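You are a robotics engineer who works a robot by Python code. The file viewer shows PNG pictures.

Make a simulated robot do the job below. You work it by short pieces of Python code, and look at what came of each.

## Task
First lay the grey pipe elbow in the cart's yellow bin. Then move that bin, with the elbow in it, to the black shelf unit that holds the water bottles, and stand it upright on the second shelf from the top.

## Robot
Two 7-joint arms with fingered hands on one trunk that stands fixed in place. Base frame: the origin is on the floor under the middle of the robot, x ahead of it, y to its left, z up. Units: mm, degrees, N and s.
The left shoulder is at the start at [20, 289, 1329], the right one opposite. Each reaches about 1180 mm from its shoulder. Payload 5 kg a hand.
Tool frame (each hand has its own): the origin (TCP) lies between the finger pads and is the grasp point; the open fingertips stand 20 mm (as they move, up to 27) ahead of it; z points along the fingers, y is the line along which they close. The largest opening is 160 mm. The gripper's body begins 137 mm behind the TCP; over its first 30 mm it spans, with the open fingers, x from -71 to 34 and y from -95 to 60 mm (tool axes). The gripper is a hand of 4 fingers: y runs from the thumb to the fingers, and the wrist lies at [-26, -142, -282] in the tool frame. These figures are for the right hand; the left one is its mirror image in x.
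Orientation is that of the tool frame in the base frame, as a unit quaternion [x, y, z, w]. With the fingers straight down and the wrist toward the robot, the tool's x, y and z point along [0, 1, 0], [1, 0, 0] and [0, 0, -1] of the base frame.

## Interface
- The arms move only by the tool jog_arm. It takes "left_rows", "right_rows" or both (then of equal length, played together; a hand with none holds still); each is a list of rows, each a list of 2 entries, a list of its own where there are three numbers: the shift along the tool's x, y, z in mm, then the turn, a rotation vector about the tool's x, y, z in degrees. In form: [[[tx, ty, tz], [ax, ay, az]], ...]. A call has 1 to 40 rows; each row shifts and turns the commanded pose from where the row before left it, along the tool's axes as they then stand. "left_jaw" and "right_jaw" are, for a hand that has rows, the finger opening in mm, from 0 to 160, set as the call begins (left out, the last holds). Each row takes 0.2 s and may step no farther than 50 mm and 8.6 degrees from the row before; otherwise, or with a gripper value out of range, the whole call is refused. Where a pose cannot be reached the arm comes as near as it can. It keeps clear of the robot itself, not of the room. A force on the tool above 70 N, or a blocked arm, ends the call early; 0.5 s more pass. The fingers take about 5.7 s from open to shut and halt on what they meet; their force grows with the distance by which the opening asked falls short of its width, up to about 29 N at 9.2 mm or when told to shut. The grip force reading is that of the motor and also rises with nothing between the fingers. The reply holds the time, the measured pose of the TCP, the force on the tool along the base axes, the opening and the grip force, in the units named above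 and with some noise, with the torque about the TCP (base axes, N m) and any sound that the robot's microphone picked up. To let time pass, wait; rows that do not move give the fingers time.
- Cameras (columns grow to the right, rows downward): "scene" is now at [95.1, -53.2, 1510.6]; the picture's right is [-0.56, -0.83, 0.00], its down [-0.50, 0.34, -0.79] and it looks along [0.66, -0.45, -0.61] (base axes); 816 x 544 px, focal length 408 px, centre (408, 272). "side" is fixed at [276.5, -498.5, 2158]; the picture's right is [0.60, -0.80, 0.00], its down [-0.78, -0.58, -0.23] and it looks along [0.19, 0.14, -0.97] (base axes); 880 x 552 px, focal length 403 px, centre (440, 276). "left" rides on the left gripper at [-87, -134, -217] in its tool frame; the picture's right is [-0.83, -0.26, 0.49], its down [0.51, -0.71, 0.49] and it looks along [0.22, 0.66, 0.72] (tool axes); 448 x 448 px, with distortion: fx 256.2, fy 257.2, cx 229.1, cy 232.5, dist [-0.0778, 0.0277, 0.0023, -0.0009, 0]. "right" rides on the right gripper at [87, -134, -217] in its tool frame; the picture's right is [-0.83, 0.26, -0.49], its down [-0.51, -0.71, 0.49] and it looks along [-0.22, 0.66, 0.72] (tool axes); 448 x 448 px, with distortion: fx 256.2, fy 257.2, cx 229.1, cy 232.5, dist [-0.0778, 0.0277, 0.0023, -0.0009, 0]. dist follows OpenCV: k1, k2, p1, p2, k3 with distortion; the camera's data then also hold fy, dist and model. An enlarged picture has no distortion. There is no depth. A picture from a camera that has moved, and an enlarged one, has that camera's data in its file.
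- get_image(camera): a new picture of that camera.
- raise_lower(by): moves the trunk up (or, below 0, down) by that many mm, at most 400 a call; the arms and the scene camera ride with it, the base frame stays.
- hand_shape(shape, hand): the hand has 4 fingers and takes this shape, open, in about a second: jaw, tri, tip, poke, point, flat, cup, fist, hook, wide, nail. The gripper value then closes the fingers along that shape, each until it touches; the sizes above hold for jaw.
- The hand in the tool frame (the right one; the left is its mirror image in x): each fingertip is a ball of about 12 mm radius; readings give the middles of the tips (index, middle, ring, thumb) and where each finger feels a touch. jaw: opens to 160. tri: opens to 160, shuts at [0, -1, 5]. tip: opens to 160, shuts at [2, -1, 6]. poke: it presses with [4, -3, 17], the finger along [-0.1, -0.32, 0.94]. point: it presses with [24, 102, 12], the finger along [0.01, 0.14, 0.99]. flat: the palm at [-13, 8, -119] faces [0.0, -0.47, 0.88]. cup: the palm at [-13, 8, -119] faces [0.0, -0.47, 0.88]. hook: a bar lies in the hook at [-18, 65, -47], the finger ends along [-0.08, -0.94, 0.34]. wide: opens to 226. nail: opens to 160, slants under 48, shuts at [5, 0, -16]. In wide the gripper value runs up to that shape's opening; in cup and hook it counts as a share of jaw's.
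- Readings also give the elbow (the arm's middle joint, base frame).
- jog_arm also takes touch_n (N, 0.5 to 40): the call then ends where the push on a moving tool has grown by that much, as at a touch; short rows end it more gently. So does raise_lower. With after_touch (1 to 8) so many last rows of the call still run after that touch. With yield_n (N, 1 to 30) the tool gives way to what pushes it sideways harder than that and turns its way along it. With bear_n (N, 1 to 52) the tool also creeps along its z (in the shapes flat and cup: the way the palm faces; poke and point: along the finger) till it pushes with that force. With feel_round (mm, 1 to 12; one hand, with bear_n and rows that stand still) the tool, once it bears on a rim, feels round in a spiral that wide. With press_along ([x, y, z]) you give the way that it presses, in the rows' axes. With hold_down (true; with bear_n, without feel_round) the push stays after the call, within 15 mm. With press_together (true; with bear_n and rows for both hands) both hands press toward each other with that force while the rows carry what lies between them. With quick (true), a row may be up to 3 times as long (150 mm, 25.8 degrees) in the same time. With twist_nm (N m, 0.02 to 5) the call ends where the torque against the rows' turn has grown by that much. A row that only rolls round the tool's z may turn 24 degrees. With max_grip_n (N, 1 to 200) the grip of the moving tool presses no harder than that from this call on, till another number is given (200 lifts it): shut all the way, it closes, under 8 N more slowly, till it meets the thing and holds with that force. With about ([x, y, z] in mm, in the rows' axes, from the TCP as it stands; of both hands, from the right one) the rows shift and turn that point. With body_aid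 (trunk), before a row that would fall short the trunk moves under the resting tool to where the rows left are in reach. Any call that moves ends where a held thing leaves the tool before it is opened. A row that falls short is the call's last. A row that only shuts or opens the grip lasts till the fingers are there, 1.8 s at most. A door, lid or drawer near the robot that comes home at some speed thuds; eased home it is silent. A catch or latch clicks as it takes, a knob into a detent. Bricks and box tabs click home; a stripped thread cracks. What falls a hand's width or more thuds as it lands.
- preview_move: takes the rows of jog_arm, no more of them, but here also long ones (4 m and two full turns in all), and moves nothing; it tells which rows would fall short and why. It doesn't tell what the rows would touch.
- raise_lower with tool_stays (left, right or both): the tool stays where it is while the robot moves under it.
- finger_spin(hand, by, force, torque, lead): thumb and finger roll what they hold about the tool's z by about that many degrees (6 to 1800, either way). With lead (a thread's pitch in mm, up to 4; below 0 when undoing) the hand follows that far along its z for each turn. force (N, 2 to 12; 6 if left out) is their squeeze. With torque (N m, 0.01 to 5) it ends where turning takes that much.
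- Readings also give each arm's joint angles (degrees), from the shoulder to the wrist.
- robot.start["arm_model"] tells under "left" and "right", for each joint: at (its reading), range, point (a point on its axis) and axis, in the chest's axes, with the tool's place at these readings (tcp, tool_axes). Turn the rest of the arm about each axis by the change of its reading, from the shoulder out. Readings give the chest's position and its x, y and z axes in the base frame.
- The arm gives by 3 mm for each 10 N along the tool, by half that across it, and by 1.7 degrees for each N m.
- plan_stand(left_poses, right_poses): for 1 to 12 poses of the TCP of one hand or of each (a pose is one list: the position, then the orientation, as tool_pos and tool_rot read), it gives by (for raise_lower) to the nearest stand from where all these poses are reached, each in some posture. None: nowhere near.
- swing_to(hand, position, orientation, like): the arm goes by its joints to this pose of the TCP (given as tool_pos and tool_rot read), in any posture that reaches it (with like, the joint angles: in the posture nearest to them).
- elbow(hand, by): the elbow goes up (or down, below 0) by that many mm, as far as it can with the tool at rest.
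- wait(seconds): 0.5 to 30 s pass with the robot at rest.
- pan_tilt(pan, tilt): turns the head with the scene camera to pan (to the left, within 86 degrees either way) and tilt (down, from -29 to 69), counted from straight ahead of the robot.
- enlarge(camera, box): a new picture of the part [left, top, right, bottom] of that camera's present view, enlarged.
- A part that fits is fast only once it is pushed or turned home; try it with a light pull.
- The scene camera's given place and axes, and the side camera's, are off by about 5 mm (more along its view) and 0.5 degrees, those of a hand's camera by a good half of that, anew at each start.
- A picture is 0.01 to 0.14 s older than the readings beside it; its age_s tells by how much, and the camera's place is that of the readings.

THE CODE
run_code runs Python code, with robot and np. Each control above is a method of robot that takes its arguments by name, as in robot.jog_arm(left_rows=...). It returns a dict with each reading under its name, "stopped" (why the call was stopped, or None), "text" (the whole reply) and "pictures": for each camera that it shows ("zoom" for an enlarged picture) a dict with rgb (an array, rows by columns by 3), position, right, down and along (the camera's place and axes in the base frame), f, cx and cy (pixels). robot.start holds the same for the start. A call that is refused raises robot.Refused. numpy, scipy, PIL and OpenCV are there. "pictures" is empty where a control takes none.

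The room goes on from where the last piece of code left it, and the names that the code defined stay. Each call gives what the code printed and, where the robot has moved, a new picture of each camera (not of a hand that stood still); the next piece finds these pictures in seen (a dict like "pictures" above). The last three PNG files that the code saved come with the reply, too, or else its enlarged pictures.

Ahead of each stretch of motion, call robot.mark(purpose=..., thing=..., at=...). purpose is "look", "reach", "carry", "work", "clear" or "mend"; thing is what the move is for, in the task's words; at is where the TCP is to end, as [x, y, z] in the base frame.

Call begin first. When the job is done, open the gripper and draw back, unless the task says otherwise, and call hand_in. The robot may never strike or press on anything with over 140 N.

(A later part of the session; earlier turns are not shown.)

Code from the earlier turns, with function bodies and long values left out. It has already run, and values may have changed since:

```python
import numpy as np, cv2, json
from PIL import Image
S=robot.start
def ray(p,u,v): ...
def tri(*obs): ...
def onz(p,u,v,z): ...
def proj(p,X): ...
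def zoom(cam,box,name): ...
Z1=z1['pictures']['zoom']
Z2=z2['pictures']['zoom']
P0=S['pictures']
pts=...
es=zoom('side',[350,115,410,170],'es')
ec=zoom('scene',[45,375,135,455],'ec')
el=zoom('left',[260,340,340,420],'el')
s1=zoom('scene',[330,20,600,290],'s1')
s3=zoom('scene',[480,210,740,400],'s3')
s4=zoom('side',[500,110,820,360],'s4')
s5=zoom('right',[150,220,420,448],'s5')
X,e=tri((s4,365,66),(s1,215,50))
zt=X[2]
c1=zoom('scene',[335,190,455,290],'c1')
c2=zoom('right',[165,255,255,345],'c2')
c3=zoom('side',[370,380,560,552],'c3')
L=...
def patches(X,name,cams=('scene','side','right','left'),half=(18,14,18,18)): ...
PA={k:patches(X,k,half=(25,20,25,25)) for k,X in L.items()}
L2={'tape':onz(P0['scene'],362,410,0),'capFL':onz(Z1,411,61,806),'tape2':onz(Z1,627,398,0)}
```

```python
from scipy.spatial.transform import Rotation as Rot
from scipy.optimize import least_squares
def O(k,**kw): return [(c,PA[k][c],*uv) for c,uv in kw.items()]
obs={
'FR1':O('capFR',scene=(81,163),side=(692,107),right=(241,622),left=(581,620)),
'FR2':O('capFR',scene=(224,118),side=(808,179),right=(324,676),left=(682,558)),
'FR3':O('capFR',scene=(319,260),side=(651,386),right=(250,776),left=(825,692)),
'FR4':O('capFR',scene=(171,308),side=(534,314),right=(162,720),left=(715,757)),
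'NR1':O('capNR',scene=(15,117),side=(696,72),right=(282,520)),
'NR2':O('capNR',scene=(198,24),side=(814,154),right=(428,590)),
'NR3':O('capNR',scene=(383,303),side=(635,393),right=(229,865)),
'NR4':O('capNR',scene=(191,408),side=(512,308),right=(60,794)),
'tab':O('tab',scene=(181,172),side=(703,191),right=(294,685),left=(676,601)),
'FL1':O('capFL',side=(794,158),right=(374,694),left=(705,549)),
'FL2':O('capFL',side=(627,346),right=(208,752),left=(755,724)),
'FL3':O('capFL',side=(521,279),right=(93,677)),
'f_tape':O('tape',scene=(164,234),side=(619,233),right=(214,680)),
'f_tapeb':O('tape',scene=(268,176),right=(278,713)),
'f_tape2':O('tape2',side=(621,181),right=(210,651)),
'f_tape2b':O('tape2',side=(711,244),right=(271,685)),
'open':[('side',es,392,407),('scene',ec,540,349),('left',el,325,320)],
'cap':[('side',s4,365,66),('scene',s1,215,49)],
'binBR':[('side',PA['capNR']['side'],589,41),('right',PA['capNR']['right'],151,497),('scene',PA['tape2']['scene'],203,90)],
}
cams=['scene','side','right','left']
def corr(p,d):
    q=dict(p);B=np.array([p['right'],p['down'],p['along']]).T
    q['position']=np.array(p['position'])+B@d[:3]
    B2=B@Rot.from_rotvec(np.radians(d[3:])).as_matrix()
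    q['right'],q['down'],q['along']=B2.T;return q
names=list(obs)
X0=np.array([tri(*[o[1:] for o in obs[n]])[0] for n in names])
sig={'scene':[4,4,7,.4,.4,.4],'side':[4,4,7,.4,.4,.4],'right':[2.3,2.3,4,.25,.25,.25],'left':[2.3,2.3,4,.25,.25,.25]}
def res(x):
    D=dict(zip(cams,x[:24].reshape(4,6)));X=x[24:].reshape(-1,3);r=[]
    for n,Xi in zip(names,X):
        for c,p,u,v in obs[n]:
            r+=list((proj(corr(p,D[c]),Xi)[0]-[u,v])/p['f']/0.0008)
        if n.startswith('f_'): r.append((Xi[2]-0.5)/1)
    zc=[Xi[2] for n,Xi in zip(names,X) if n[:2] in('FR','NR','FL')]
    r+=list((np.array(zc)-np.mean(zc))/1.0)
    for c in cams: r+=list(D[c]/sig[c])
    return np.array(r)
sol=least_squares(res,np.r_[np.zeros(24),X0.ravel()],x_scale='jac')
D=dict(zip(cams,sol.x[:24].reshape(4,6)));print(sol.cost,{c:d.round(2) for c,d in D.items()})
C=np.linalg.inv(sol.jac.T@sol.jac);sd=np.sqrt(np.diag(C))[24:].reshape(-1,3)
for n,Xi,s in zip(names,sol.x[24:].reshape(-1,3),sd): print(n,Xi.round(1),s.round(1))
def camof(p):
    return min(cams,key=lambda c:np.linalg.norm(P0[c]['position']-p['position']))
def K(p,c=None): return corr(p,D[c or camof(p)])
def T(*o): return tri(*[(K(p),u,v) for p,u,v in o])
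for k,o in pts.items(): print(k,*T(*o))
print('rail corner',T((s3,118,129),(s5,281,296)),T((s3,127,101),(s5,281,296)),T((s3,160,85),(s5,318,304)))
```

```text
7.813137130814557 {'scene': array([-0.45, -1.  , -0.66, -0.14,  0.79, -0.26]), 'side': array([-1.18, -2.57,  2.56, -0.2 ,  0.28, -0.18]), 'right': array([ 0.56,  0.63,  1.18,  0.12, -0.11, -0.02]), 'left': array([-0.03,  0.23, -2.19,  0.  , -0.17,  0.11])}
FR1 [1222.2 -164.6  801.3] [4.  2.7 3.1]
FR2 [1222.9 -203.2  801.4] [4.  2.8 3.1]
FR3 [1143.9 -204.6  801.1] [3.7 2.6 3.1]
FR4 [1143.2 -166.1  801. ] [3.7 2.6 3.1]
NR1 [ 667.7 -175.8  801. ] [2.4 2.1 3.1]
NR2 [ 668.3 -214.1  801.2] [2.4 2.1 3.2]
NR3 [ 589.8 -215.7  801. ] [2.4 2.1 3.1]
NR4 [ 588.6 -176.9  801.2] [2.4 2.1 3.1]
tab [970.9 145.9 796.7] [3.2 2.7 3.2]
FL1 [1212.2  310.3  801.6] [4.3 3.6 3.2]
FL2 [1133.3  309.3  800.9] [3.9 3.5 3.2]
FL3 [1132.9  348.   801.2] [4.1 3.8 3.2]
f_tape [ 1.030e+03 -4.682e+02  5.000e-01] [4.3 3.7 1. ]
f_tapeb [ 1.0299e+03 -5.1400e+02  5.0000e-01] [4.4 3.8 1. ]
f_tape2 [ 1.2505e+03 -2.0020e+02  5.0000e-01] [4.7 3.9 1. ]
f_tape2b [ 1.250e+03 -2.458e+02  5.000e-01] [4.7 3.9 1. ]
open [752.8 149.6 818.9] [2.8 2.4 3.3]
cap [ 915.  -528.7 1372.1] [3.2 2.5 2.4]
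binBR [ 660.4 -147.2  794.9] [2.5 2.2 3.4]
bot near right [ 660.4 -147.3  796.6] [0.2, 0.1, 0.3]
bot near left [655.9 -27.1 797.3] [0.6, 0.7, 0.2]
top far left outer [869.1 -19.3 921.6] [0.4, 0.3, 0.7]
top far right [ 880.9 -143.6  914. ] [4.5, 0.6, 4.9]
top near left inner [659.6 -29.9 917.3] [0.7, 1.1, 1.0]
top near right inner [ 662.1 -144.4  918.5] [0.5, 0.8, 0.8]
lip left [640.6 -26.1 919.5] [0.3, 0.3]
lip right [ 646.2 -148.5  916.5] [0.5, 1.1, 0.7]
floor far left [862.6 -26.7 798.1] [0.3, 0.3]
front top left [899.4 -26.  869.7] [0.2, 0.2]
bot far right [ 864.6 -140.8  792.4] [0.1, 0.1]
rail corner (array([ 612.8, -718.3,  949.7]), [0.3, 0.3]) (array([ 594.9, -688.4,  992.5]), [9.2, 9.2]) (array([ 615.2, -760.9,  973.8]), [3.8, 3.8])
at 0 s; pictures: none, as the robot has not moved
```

```python
def ortho(p,z,xr,yr,s,name,step=50):
    xs=np.arange(xr[1],xr[0],-s);ys=np.arange(yr[1],yr[0],-s)
    XX,YY=np.meshgrid(xs,ys,indexing='ij')
    uv=proj(p,np.stack([XX.ravel(),YY.ravel(),np.full(XX.size,z)],1)).reshape(*XX.shape,2).astype(np.float32)
    im=cv2.remap(p['rgb'],uv[...,0],uv[...,1],cv2.INTER_LINEAR)
    im=(255*(im/255.)**0.7).astype(np.uint8)
    for x in range(int(np.ceil(xr[0]/step)*step),xr[1],step):
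        r=int((xr[1]-x)/s);cv2.line(im,(0,r),(im.shape[1],r),(0,255,0),1);cv2.putText(im,str(x),(2,r-2),0,0.4,(255,0,0),1)
    for y in range(int(np.ceil(yr[0]/step)*step),yr[1],step):
        c=int((yr[1]-y)/s);cv2.line(im,(c,0),(c,im.shape[0]),(0,255,0),1);cv2.putText(im,str(y),(c+2,12),0,0.4,(255,0,0),1)
    Image.fromarray(im).save(name+'.png')
sc=K(robot.enlarge(camera='scene',box=[340,170,760,500])['pictures']['zoom'])
ortho(sc,948,(50,1000),(-980,-420),1.0,'o2',100)
# post base on second shelf: ray vs vertical through the cap
def on_vert(p,u,v,xy):
    o,d=ray(p,u,v);t=np.dot(np.array(xy)-o[:2],d[:2])/np.dot(d[:2],d[:2]);return (o+t*d).round(1)
def ony(p,u,v,y):
    o,d=ray(p,u,v);return (o+d*(y-o[1])/d[1]).round(1)
print('2nd shelf collar',on_vert(K(c1),308,185,(915,-528.7)))
print('3rd shelf collar',on_vert(K(c2),196,148,(915,-528.7)))
for uv in [(347,43),(230,202),(130,333),(0,513)]: print('front edge',onz(K(s4),*uv,1370))
print('near cap',onz(K(c3),240,222,1372),onz(K(c3),335,0,1370))
for uv in [(187,55),(190,118),(816,222),(816,368)]: print('top beam',ony(K(s1),*uv,-502))
for uv in [(255,200),(258,298),(640,544),(515,544)]: print('2nd beam',ony(K(c1),*uv,-502))
```

```text
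2nd shelf collar [ 914.4 -529.8  947.7]
3rd shelf collar [ 914.6 -529.5  525. ]
front edge [ 927.6 -501.7 1370. ]
front edge [ 714.4 -501.  1370. ]
front edge [ 550.5 -497.9 1370. ]
front edge [ 347.4 -499.1 1370. ]
near cap [ 129.3 -528.2 1372. ] [ 258.3 -497.7 1370. ]
top beam [ 926.2 -502.  1367.4]
top beam [ 927.4 -502.  1308.2]
top beam [ 283.1 -502.  1379.6]
top beam [ 255.  -502.  1311.1]
2nd beam [ 918.4 -502.   946.4]
2nd beam [ 920.8 -502.   887.7]
2nd beam [ 613.7 -502.   940.1]
2nd beam [ 697.4 -502.   881.6]
at 0 s; pictures: o2.png
```

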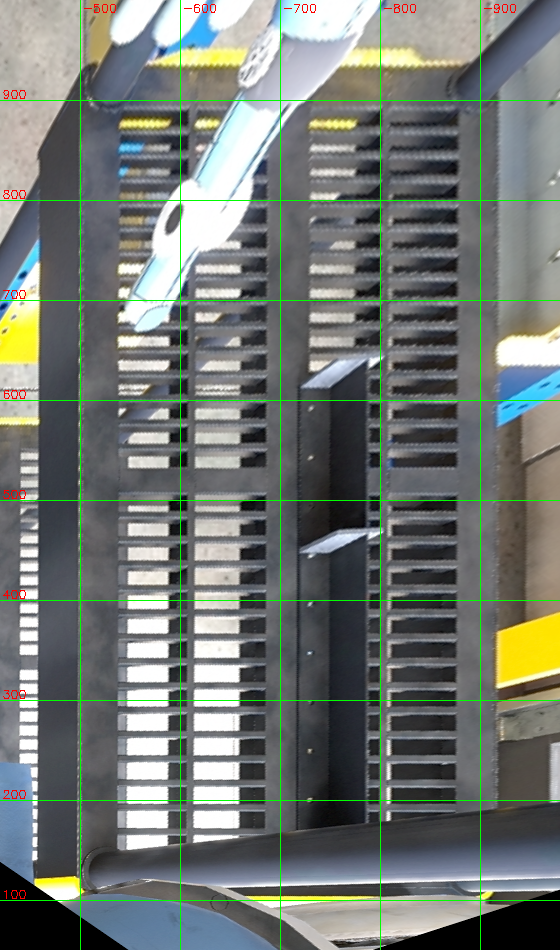

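```python
h1=zoom('scene',[340,60,520,280],'h1')
h2=zoom('side',[290,0,440,100],'h2')
h3=zoom('side',[390,190,540,290],'h3')
```

```text
at 0 s; pictures: h1.png, h2.png, h3.png
```

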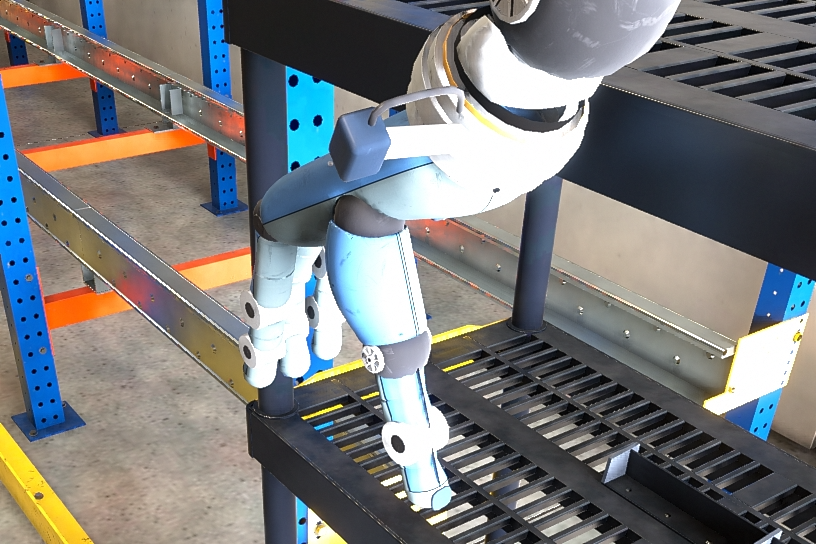

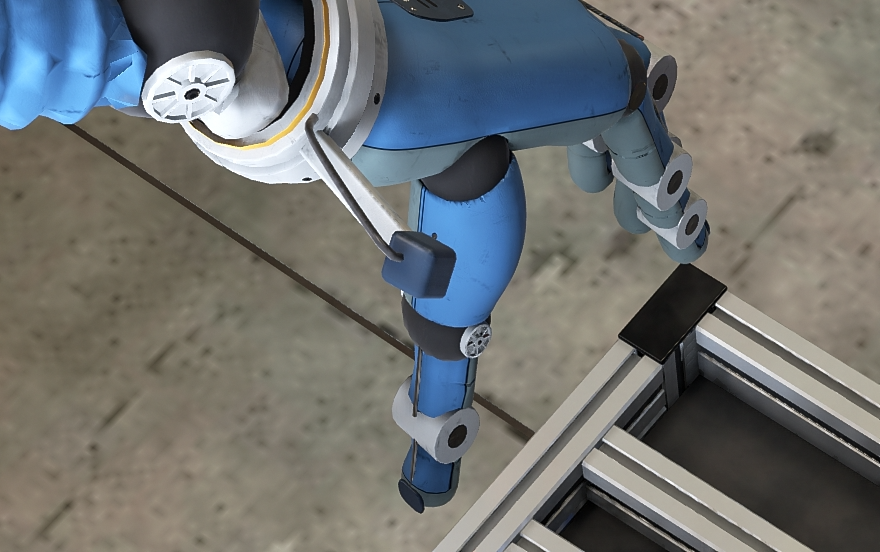

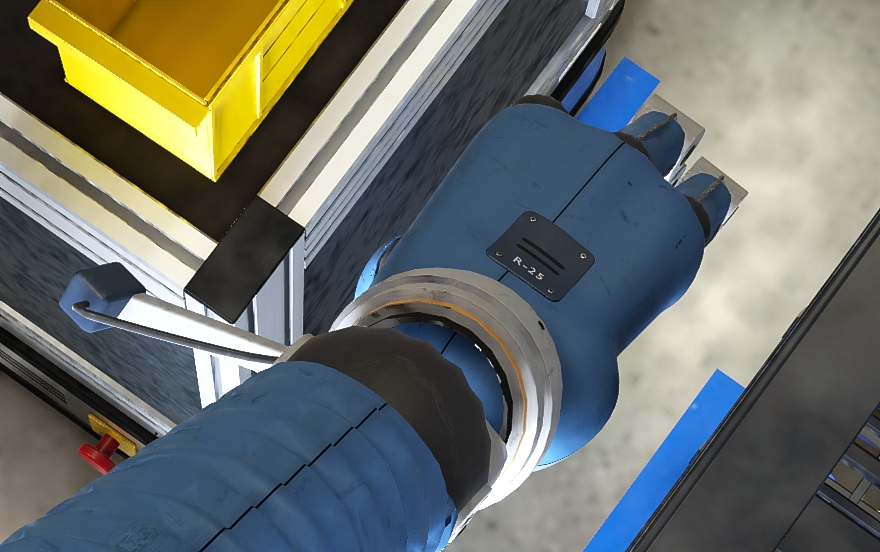

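```python
def pose(r,h): return np.array(r[h+'_tool_pos'],float),Rot.from_quat(r[h+'_tool_rot']).as_matrix()
def intool(p,r,h,mirror=False):
    t,R=pose(r,h);q=dict(p);M=np.diag([-1,1,1]) if mirror else np.eye(3)
    q['position']=M@R.T@(p['position']-t)
    for k in('right','down','along'): q[k]=M@R.T@p[k]
    return q
a=intool(K(h1),S,'right');b=intool(K(h2),S,'left',True);c=intool(K(h3),S,'right')
for n,u1,u2 in [('idx DIP',(246,352),(691,225)),('idx PIP',(249,310),(676,183)),('th IP',(397,444),(457,437)),('th MCP',(372,360),(477,342)),('cam',(360,145),(420,265)),('wrist disc',(513,0),(192,93)),('idx tip',(259,372),(686,243)),('th tip',(428,490),(430,483)),('idx MCP',(262,222),(632,80)),('th base',(362,212),(466,165)),('ring tip',(326,342),(590,170))]:
    print(n,tri((a,*u1),(b,*u2)))
# elbow model fit: two socket cylinders by silhouette lines
def linefit(obsl,x0):
    def r(x):
        c=np.array([x[0],x0[1],x[1]]);d=np.array([np.cos(x[2]),np.sin(x[2]),0]);out=[]
        for p,u,v in obsl:
            o,e=ray(K(p),u,v);n=np.cross(d,e);n/=np.linalg.norm(n);out.append(abs(np.dot(o-c,n))-x[3])
        return out
    s=least_squares(r,[x0[0],x0[2],x0[3],23]);return s.x,np.round(s.fun,1)
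A,ea=linefit([(es,305,366),(es,329,430),(es,427,322),(es,451,382),(ec,445,260),(ec,550,255),(ec,415,447),(ec,515,444),(el,262,231),(el,328,248),(el,250,372),(el,320,391)],(753,150,819,np.radians(55)))
B,eb=linefit([(es,418,140),(es,484,118),(es,464,270),(es,529,248),(ec,270,188),(ec,328,104),(ec,503,170),(ec,455,247),(el,104,135),(el,111,72),(el,217,163),(el,223,98)],(850,170,819,np.radians(-35)))
print(A,np.degrees(A[2]),ea);print(B,np.degrees(B[2]),eb)
dA=np.array([np.cos(A[2]),np.sin(A[2])]);dB=np.array([np.cos(B[2]),np.sin(B[2])])
t=np.linalg.solve(np.c_[dA,-dB],np.array([B[0],170])-[A[0],150]);corner=np.array([A[0],150])+t[0]*dA;print('corner',corner)
for uv in [(111,70),(223,96),(104,137),(217,165),(330,248),(321,392),(260,231),(248,371),(200,225),(140,308),(104,230)]: print(uv,onz(K(el),*uv,819))
```

```text
idx DIP (array([ 27.1,  81.1, -20.1]), [0.4, 0.4])
idx PIP (array([ 30.3,  68.8, -57.5]), [1.0, 1.0])
th IP (array([ 19.5, -85.6, -30.8]), [0.2, 0.2])
th MCP (array([ 27.9, -69.1, -81.4]), [0.7, 0.7])
cam (array([  90.7, -142.4, -229.8]), [0.8, 0.8])
wrist disc (array([  26.5, -163.9, -281.7]), [5.8, 5.8])
idx tip (array([15.4, 87.6,  3.1]), [1.8, 1.8])
th tip (array([  1.7, -94.8,   4.5]), [0.9, 0.9])
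idx MCP (array([  25.6,   52.5, -122.6]), [0.1, 0.1])
th base (array([  24.3,  -51.7, -160.9]), [0.7, 0.7])
ring tip (array([-43. ,  86.8,  -5.3]), [1.2, 1.2])
[753.36330942 818.99064229   1.02160238  23.87020582] 58.53350474822111 [-0.2  0.1 -0.1 -0.1 -0.1  0.1 -0.2  0.2  0.2 -0.   0.4 -0.4]
[ 8.54272115e+02  8.18591190e+02 -5.54261377e-01  2.38119019e+01] -31.756837641114434 [-0.  -0.2  0.1  0.1  0.   0.2 -0.1 -0.  -0.1  0.1 -0.2  0. ]
corner [789.96413838 209.80559728]
(111, 70) [864.3 193.7 819. ]
(223, 96) [836.8 151.6 819. ]
(104, 137) [841.1 207.6 819. ]
(217, 165) [814.3 165.6 819. ]
(330, 248) [773.2 136.4 819. ]
(321, 392) [732.9 162.1 819. ]
(260, 231) [787.2 159.6 819. ]
(248, 371) [746.8 185.6 819. ]
(200, 225) [797.1 181.9 819. ]
(140, 308) [778.7 218.4 819. ]
(104, 230) [808.9 221.8 819. ]
at 0 s; pictures: none, as the robot has not moved
```

```python
def circ(c,ax,r,n=36):
    ax=np.array(ax,float)/np.linalg.norm(ax);u=np.cross(ax,[0.31,0.2,0.93]);u/=np.linalg.norm(u);v=np.cross(ax,u)
    a=np.linspace(0,2*np.pi,n);return np.array(c)+r*(np.outer(np.cos(a),u)+np.outer(np.sin(a),v))
W=np.array([-26,-142,-282.]);AX=np.array([0,0.602,0.799])
def draw(p,curves,name,col=(255,0,0)):
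    im=p['rgb'].copy()
    for cv in curves:
        uv=proj(p,cv)
        cv2.polylines(im,[np.round(uv*8).astype(np.int32)],False,col,1,cv2.LINE_AA,3)
    Image.fromarray(im).save(name+'.png')
def sph(p,c,r): return circ(c,np.array(c)-p['position'],r)
t,R=pose(S,'right');E=R.T@(np.array(S['right_elbow'])-t)
for p,n in((a,'m1'),(b,'m2'),(c,'m3')):
    cs=[sph(p,W,48),circ(W+AX*55,AX,52),circ(W+AX*80,AX,52),sph(p,[90.7,-142.4,-229.8],20),sph(p,[-20,52,-122],22),sph(p,[-55,50,-122],22),sph(p,[-45,-55,-185],38)]
    if n!='m2': cs+=[sph(p,W+(E-W)*0.25,45)]
    draw(p,cs,n)
def onplane(p,u,v,i,val):
    o,d=ray(p,u,v);return (o+d*(val-o[i])/d[i]).round(1)
print('ring PIP outer',onplane(c,747,192,2,-62),onplane(c,703,157,2,-62),'mid',onplane(c,705,131,2,-62),onplane(c,655,96,2,-62))
print('ring discs inner',onplane(a,319,268,1,69),onplane(a,312,312,1,81))
```

```text
ring PIP outer [-64.2 104.9 -62. ] [-39.  106.7 -62. ] mid [-32.7 117.5 -62. ] [ -5.1 117.8 -62. ]
ring discs inner [-27.1  69.  -74.2] [-28.6  81.  -36.2]
at 0 s; pictures: m1.png, m2.png, m3.png
```

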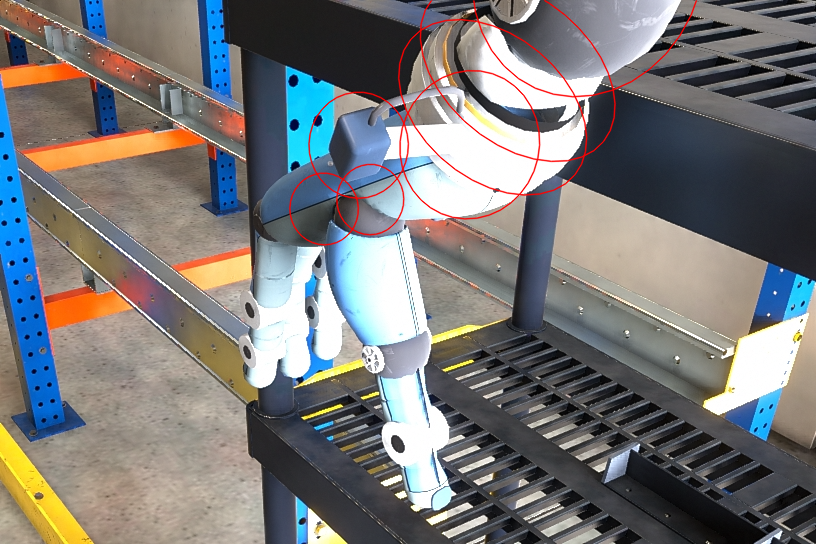

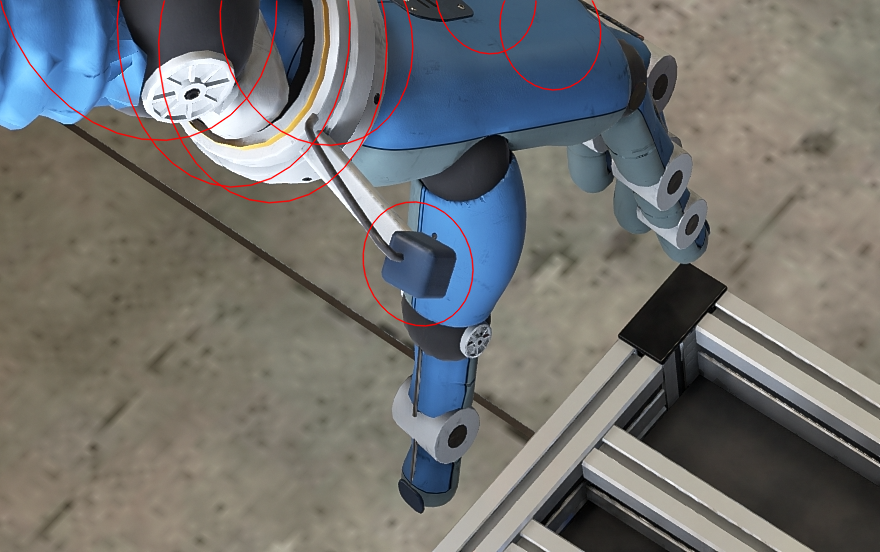

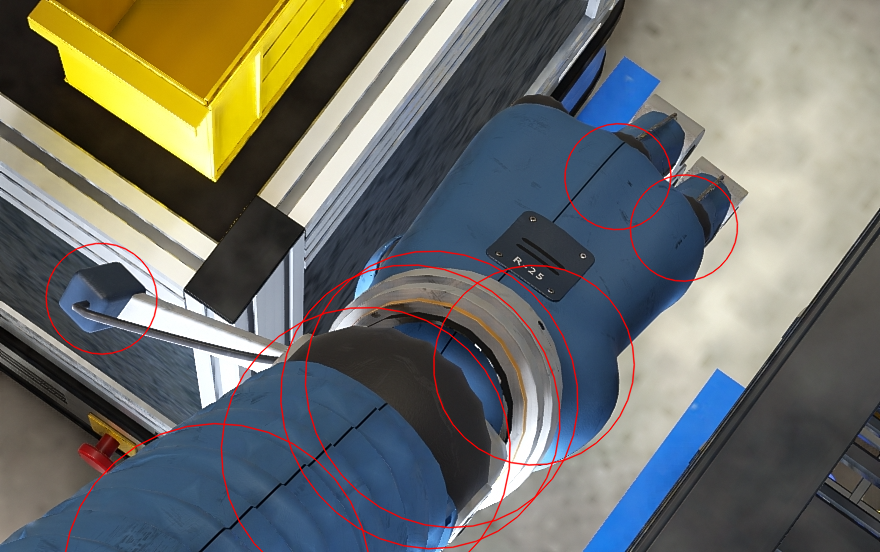

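```python
from scipy.spatial.transform import Slerp
R0=np.array([[0,1,0],[1,0,0],[0,0,-1.]])
def Rz(a): return Rot.from_euler('z',a,degrees=True).as_matrix()
def Rx(a): return Rot.from_euler('x',a,degrees=True).as_matrix()
def Ry(a): return Rot.from_euler('y',a,degrees=True).as_matrix()
def Q(R): return Rot.from_matrix(R).as_quat().tolist()
def torows(p,R,poses):
    rows=[]
    for p2,R2 in poses:
        rows.append([(R.T@(np.array(p2)-p)).round(3).tolist(),np.degrees(Rot.from_matrix(R.T@R2).as_rotvec()).round(3).tolist()]);p,R=np.array(p2,float),R2
    return rows
def path(wps,step=35,astep=6,blend=40,n=None,ease=True):
    # wps: [(p,R),...] incl. start; corners rounded, eased start and end
    P=[np.array(w[0],float) for w in wps];Rs=Rot.from_matrix([w[1] for w in wps])
    seg=[max(np.linalg.norm(P[i+1]-P[i]),np.degrees((Rs[i].inv()*Rs[i+1]).magnitude())*step/astep,1e-3) for i in range(len(P)-1)]
    s=np.r_[0,np.cumsum(seg)];Ltot=s[-1];ss=np.linspace(0,Ltot,801)
    rv=(Rs[0].inv()*Slerp(s,Rs)(np.clip(ss,0,Ltot))).as_rotvec()
    Y=np.c_[np.stack([np.interp(ss,s,[p[i] for p in P]) for i in range(3)],1),rv]
    k=min(int(blend/Ltot*800),799)
    if k>0 and len(P)>2:
        Yp=np.r_[2*Y[0]-Y[k:0:-1],Y,2*Y[-1]-Y[-2:-k-2:-1]];w=np.ones(2*k+1)/(2*k+1)
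        Y=np.stack([np.convolve(Yp[:,i],w,'valid') for i in range(6)],1)
    if n is None: n=int(np.ceil(Ltot/step))+(2 if ease else 0)
    v=np.ones(n)
    if ease and n>=4: v[0]=v[-1]=1/3;v[1]=v[-2]=2/3
    u=np.cumsum(v)/v.sum()*Ltot
    out=[]
    for ui in u:
        y=np.array([np.interp(ui,ss,Y[:,i]) for i in range(6)]);out.append((y[:3],(Rs[0]*Rot.from_rotvec(y[3:])).as_matrix()))
    return out
def show(r,h=None):
    for k,v in r.items():
        if k in('pictures','text','arm_model'):continue
        if h and k.startswith(('left','right')) and not k.startswith(h):continue
        print(k,v)
G=np.r_[corner+48*dB,827.];RG=Rz(58.3)@R0
p,R=pose(S,'left')
pre=G+[0,0,75]
ps=path([(p,R),(pre+[0,0,70],RG),(pre,RG)],step=28,astep=5.5)
rowsA=torows(p,R,ps);print(len(rowsA),G)
RP=Rz(1.3)@R0
full=torows(p,R,[(pre,RG),(G,RG),(G+[0,0,150],RG),((775,-105,980),RP),((775,-105,830),RP)])
pv=robot.preview_move(left_rows=full);print(pv)
for yaw,t in((-89,30),(91,-45)):
    Rb=Rz(yaw)@R0@Ry(-t) if False else Ry(-abs(t))@Rz(yaw)@R0
    print(yaw,Rb.round(2).T)
    p,R=pose(S,'right')
    Rs_=Rb if yaw<0 else Rz(-90)@Rb
    print(robot.preview_move(right_rows=torows(p,R,[((765,-85,1000),Rb),((765,-85,905),Rb),((740,-85,1080),Rb),((740,-590,1080),Rs_)]))['text'])
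```

```text
16 [830.77803058 184.54245807 827.        ]
{'stopped': None, 'text': 'every row is in reach\nleft fingertips at the last pose, as now bent (base frame): [[864.0, -113.0, 826.0], [864.0, -83.0, 825.0], [864.0, -54.0, 831.0], [679.0, -107.0, 828.0]]', 'every row is in reach': '', 'left fingertips at the last pose, as now bent (base frame)': [[864.0, -113.0, 826.0], [864.0, -83.0, 825.0], [864.0, -54.0, 831.0], [679.0, -107.0, 828.0]], 'pictures': {}}
-89 [[ 0.87  0.02  0.5 ]
 [ 0.02 -1.    0.01]
 [ 0.5   0.   -0.87]]
every row is in reach
right fingertips at the last pose, as now bent (base frame): [[753.0, -679.0, 1084.0], [727.0, -681.0, 1068.0], [699.0, -682.0, 1059.0], [739.0, -495.0, 1079.0]]
91 [[-0.71 -0.02 -0.71]
 [-0.01  1.   -0.01]
 [ 0.71  0.   -0.71]]
every row is in reach
right fingertips at the last pose, as now bent (base frame): [[830.0, -583.0, 1070.0], [832.0, -605.0, 1090.0], [833.0, -621.0, 1115.0], [646.0, -592.0, 1081.0]]
at 0 s; pictures: scene, side
```

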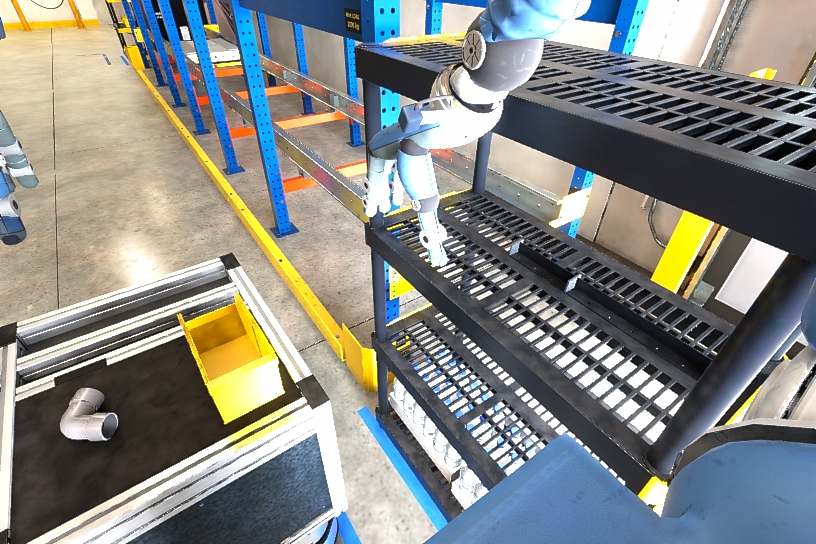

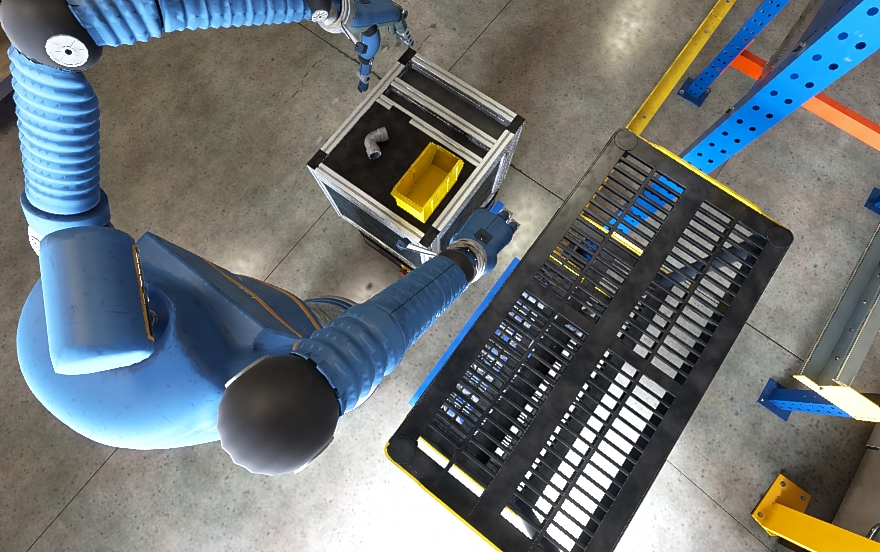

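```python
robot.mark(purpose='reach',thing='grey pipe elbow',at=G.tolist())
r=robot.jog_arm(left_rows=rowsA,left_jaw=78);show(r)
cmdL=(pre,RG)
g1=zoom('scene',[10,290,190,460],'g1')
g2=zoom('side',[335,90,435,180],'g2')
```

```text
stopped None
t 4.6
left_tool_pos [827.8, 185.8, 903.3]
left_tool_rot [0.274, 0.962, 0.001, -0.001]
left_wrist_force [-0.4, 0.1, 0.5]
left_ft_torque [0.02, -0.02, 0.01]
left_finger_gap 77.3
left_gripper_force 0.0
left_shape jaw
left_fingertips [[-9.7, 50.1, 6.2], [19.1, 51.0, 6.3], [47.8, 51.9, -0.4], [0.1, -53.2, 4.6]]
left_joint angles [113.7, -15.4, 6.3, 69.8, -53.6, -45.9, 114.6]
left_elbow [426.8, 168.5, 1470.9]
right_tool_pos [575.8, -383.8, 1155.4]
right_tool_rot [0.708, 0.707, 0.0, -0.001]
right_wrist_force [0.6, 0.4, 0.5]
right_ft_torque [-0.01, 0.0, -0.03]
right_finger_gap 159.6
right_gripper_force 0.1
right_shape jaw
right_fingertips [[11.7, 91.1, 5.0], [-18.7, 92.1, 5.5], [-47.7, 93.7, 0.7], [-0.1, -93.4, 2.8]]
right_joint angles [168.2, 13.0, -10.9, 128.7, -12.3, -1.0, -4.6]
right_elbow [141.3, -394.3, 1745.5]
left joints allow a turn about the tool's z of [150.0, -40.0]
trunk travel left (down, up) [-330.0, 360.0]
chest position [10.1, -2.5, 1326.8]
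chest axes [[1.0, 0.0, -0.0075], [0.0, 1.0, 0.0019], [0.0075, -0.0019, 1.0]]
head pan, tilt [-34.3, 37.0]
at 5 s; pictures: scene, left, side, g1.png, g2.png
```

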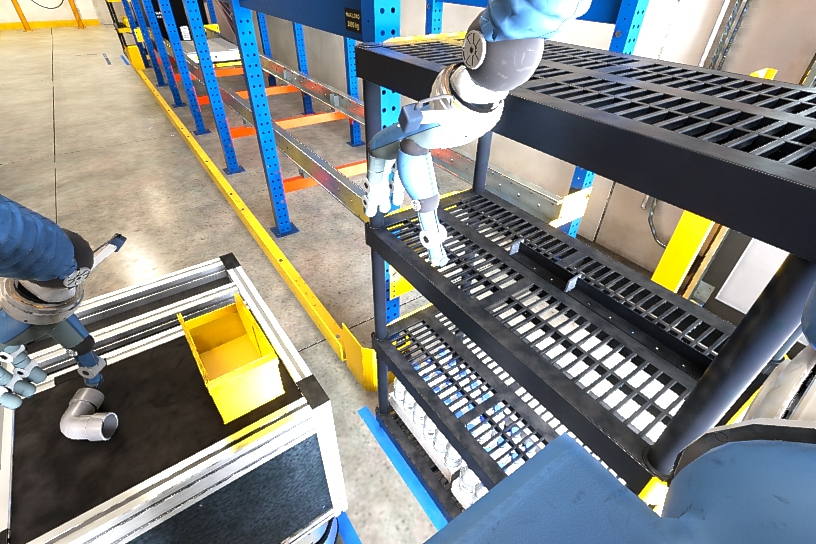

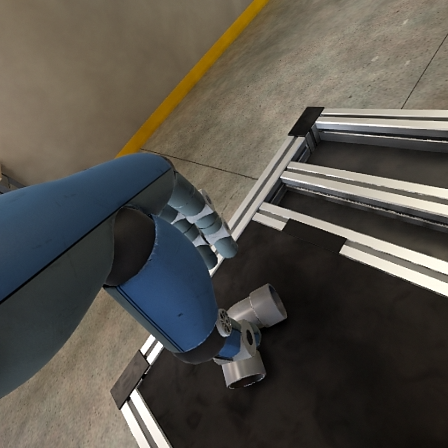

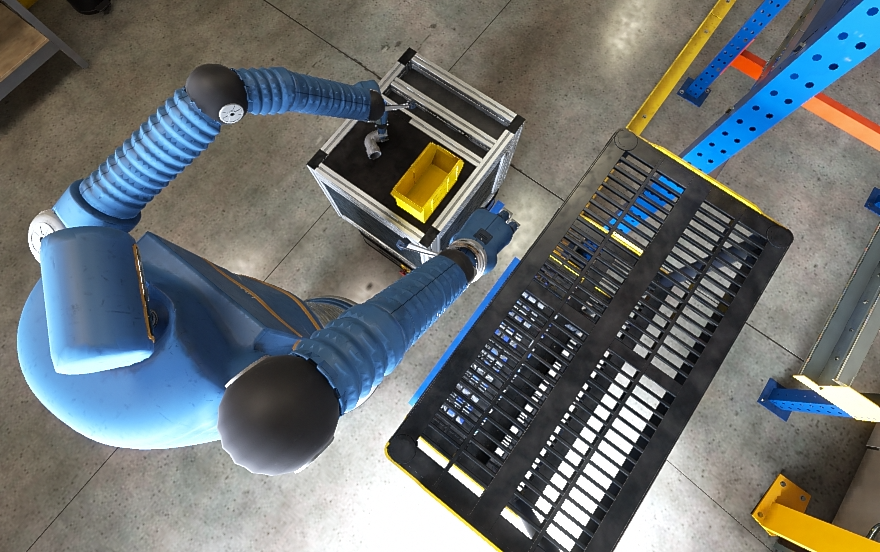

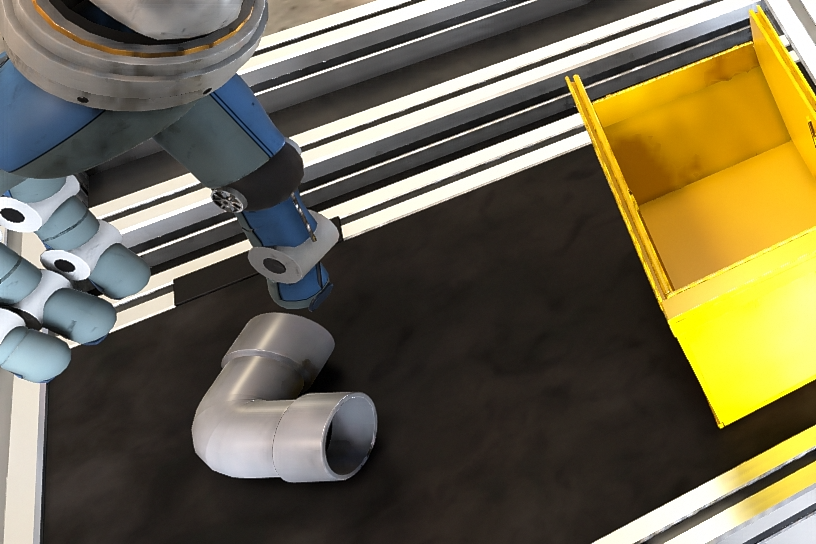

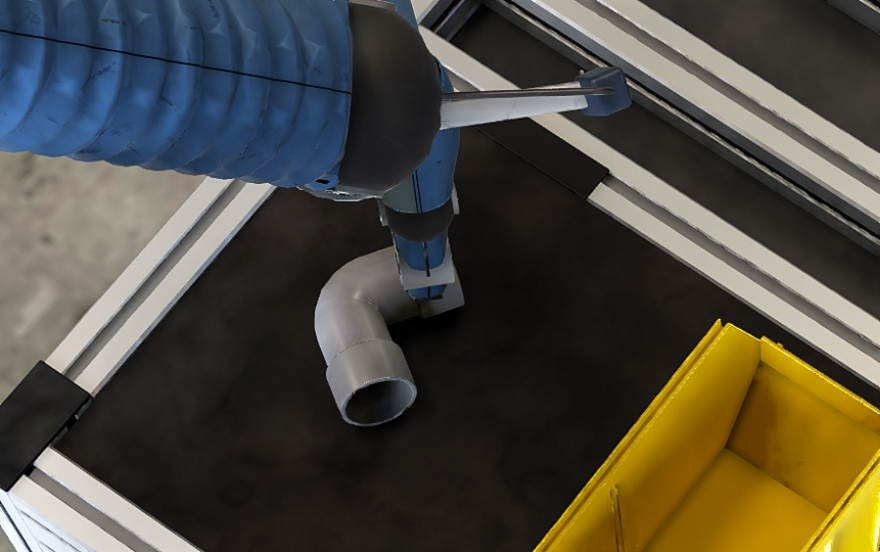

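```python
def elbow_curves(c,a,b):
    c,a,b=[np.array(x,float) for x in(c,a,b)]
    return [circ(c+d*s,d,23.8) for d in(a,b) for s in(43.5,70.7)]
C3=np.r_[corner,819];A3=np.r_[-dA,0];B3=np.r_[dB,0]
def tips(r,h):
    p,R=pose(r,h);return p+np.array(r[h+'_fingertips'])@R.T
g3=K(robot.enlarge(camera='left',box=[170,220,340,400])['pictures']['zoom'],'left')
for p,n in((K(g1,'scene'),'m1'),(K(g2,'side'),'m2'),(g3,'m3')):
    draw(p,elbow_curves(C3,A3,B3)+[sph(p,x,12) for x in tips(r,'left')],n)
```

```text
at 5 s; pictures: m1.png, m2.png, m3.png
```

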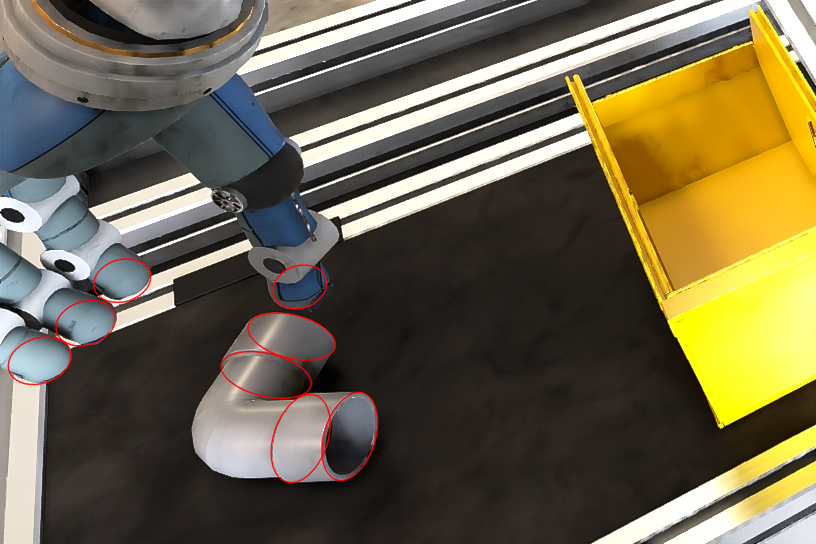

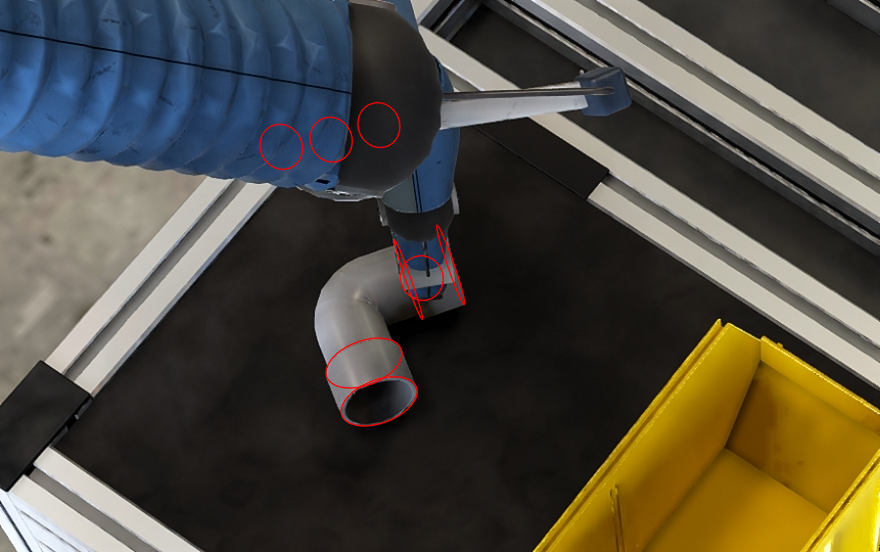

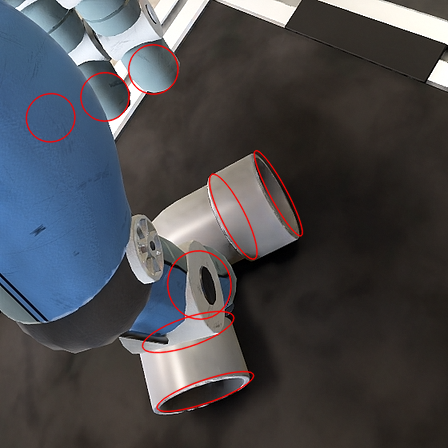

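```python
G=np.r_[corner+48*dB+1.0*dA,822.5]
p,R=pose(r,'left')
robot.mark(purpose='reach',thing='grey pipe elbow',at=G.tolist())
r=robot.jog_arm(left_rows=torows(p,R,path([(p,R),(G,RG)],step=20)));show(r,'left')
if r['stopped'] is None and np.linalg.norm(np.array(r['left_tool_pos'])-G)<5:
    r=robot.jog_arm(left_rows=[[[0,0,0],[0,0,0]]]*2,left_jaw=38,max_grip_n=20);show(r,'left')
g1=zoom('scene',[10,340,170,470],'g1')
g3=zoom('left',[150,190,320,370],'g3')
```

```text
stopped None
t 6.5
left_tool_pos [830.3, 185.5, 823.1]
left_tool_rot [0.273, 0.962, -0.001, -0.001]
left_wrist_force [0.3, -0.2, -1.0]
left_ft_torque [-0.01, 0.0, -0.03]
left_finger_gap 77.3
left_gripper_force 0.0
left_shape jaw
left_fingertips [[-9.7, 50.1, 6.2], [19.1, 51.0, 6.3], [47.8, 51.9, -0.4], [0.1, -53.2, 4.6]]
left_joint angles [104.6, -14.8, 6.1, 63.8, -58.6, -45.5, 118.8]
left_elbow [448.2, 173.4, 1404.2]
left joints allow a turn about the tool's z of [40.0, -30.0]
trunk travel left (down, up) [-330.0, 360.0]
chest position [10.7, -2.7, 1327.5]
chest axes [[1.0, 0.0, -0.0077], [0.0, 1.0, 0.0019], [0.0077, -0.0019, 1.0]]
head pan, tilt [-34.3, 37.0]
stopped None
t 8.0
left_tool_pos [830.3, 185.5, 823.1]
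left_tool_rot [0.273, 0.962, 0.0, 0.0]
left_wrist_force [0.5, -0.6, 0.0]
left_mean force [-0.14, -0.08, 0.24]
left_ft_torque [0.04, -0.03, -0.04]
left_finger_gap 40.2
left_gripper_force 0.1
left_shape jaw
left_fingertips [[-10.6, 32.3, 7.2], [18.9, 31.0, 6.2], [47.8, 31.6, -0.3], [-0.9, -32.9, 4.0]]
left_joint angles [104.6, -14.8, 6.1, 63.9, -58.7, -45.4, 118.9]
left_elbow [448.2, 173.4, 1404.2]
left joints allow a turn about the tool's z of [40.0, -30.0]
trunk travel left (down, up) [-330.0, 360.0]
chest position [10.6, -2.8, 1327.5]
chest axes [[1.0, 0.0, -0.0076], [0.0, 1.0, 0.0019], [0.0076, -0.0019, 1.0]]
head pan, tilt [-34.3, 37.0]
at 8 s; pictures: scene, left, side, g1.png, g3.png
```

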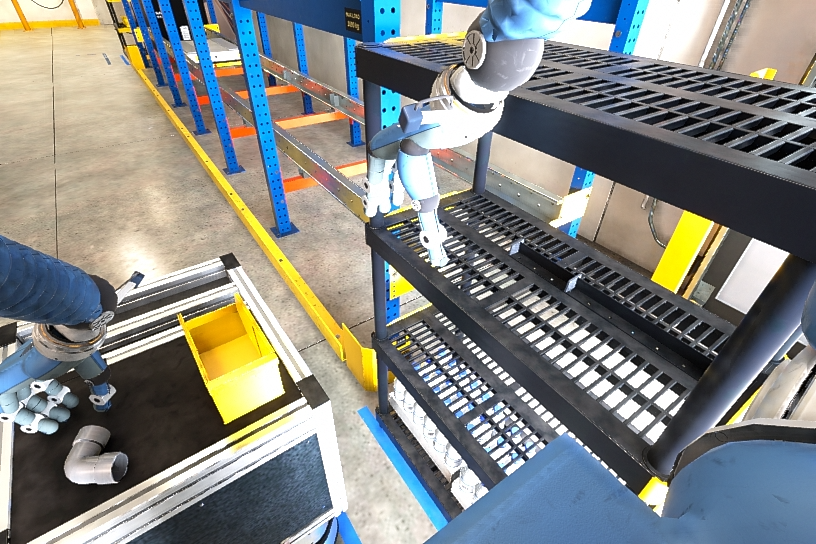

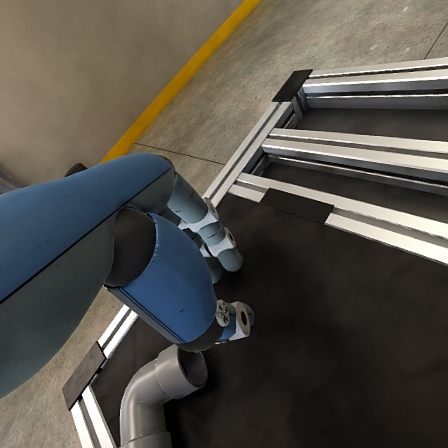

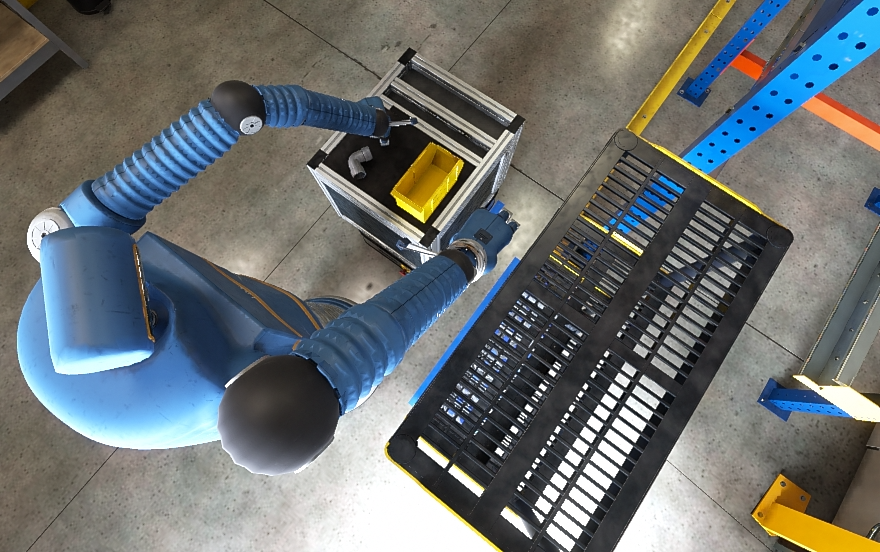

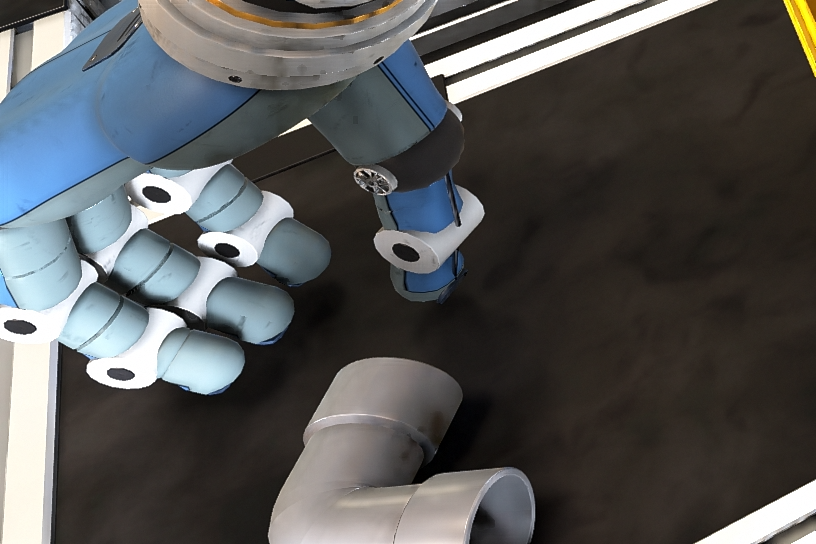

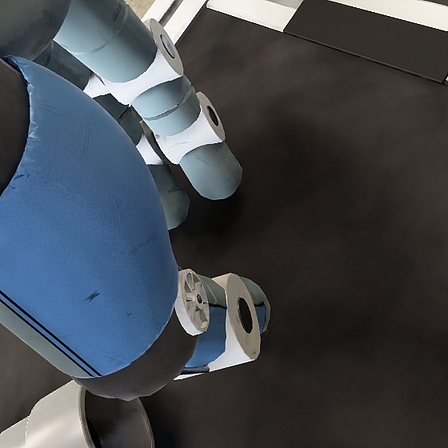

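```python
print(r['text'])
es2=zoom('side',[330,135,390,190],'es')
ec2=zoom('scene',[50,412,145,495],'ec')
el2=zoom('left',[100,330,218,448],'el')
```

```text
t: 8.0
left_tool_pos: [830.3, 185.5, 823.1]
left_tool_rot: [0.273, 0.962, 0.0, 0.0]
left_wrist_force: [0.5, -0.6, 0.0]
left_mean force: [-0.14, -0.08, 0.24]
left_ft_torque: [0.04, -0.03, -0.04]
left_finger_gap: 40.2
left_gripper_force: 0.1
left_shape: jaw
left_fingertips: [[-10.6, 32.3, 7.2], [18.9, 31.0, 6.2], [47.8, 31.6, -0.3], [-0.9, -32.9, 4.0]]
left_joint angles: [104.6, -14.8, 6.1, 63.9, -58.7, -45.4, 118.9]
left_elbow: [448.2, 173.4, 1404.2]
right_tool_pos: [575.8, -383.8, 1155.4]
right_tool_rot: [0.708, 0.707, 0.0, -0.001]
right_wrist_force: [-0.3, 0.1, -0.3]
right_mean force: [0.01, -0.01, -0.01]
right_ft_torque: [0.0, 0.0, -0.02]
right_finger_gap: 159.6
right_gripper_force: 0.0
right_shape: jaw
right_fingertips: [[11.7, 91.1, 5.0], [-18.7, 92.1, 5.5], [-47.7, 93.7, 0.7], [-0.1, -93.4, 2.8]]
right_joint angles: [168.2, 13.0, -10.9, 128.7, -12.3, -1.0, -4.6]
right_elbow: [140.6, -398.7, 1746.4]
left joints allow a turn about the tool's z of: [40.0, -30.0]
trunk travel left (down, up): [-330.0, 360.0]
chest position: [10.6, -2.8, 1327.5]
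chest axes: [[1.0, 0.0, -0.0076], [0.0, 1.0, 0.0019], [0.0076, -0.0019, 1.0]]
head pan, tilt: [-34.3, 37.0]
at 8 s; pictures: es.png, ec.png, el.png
```

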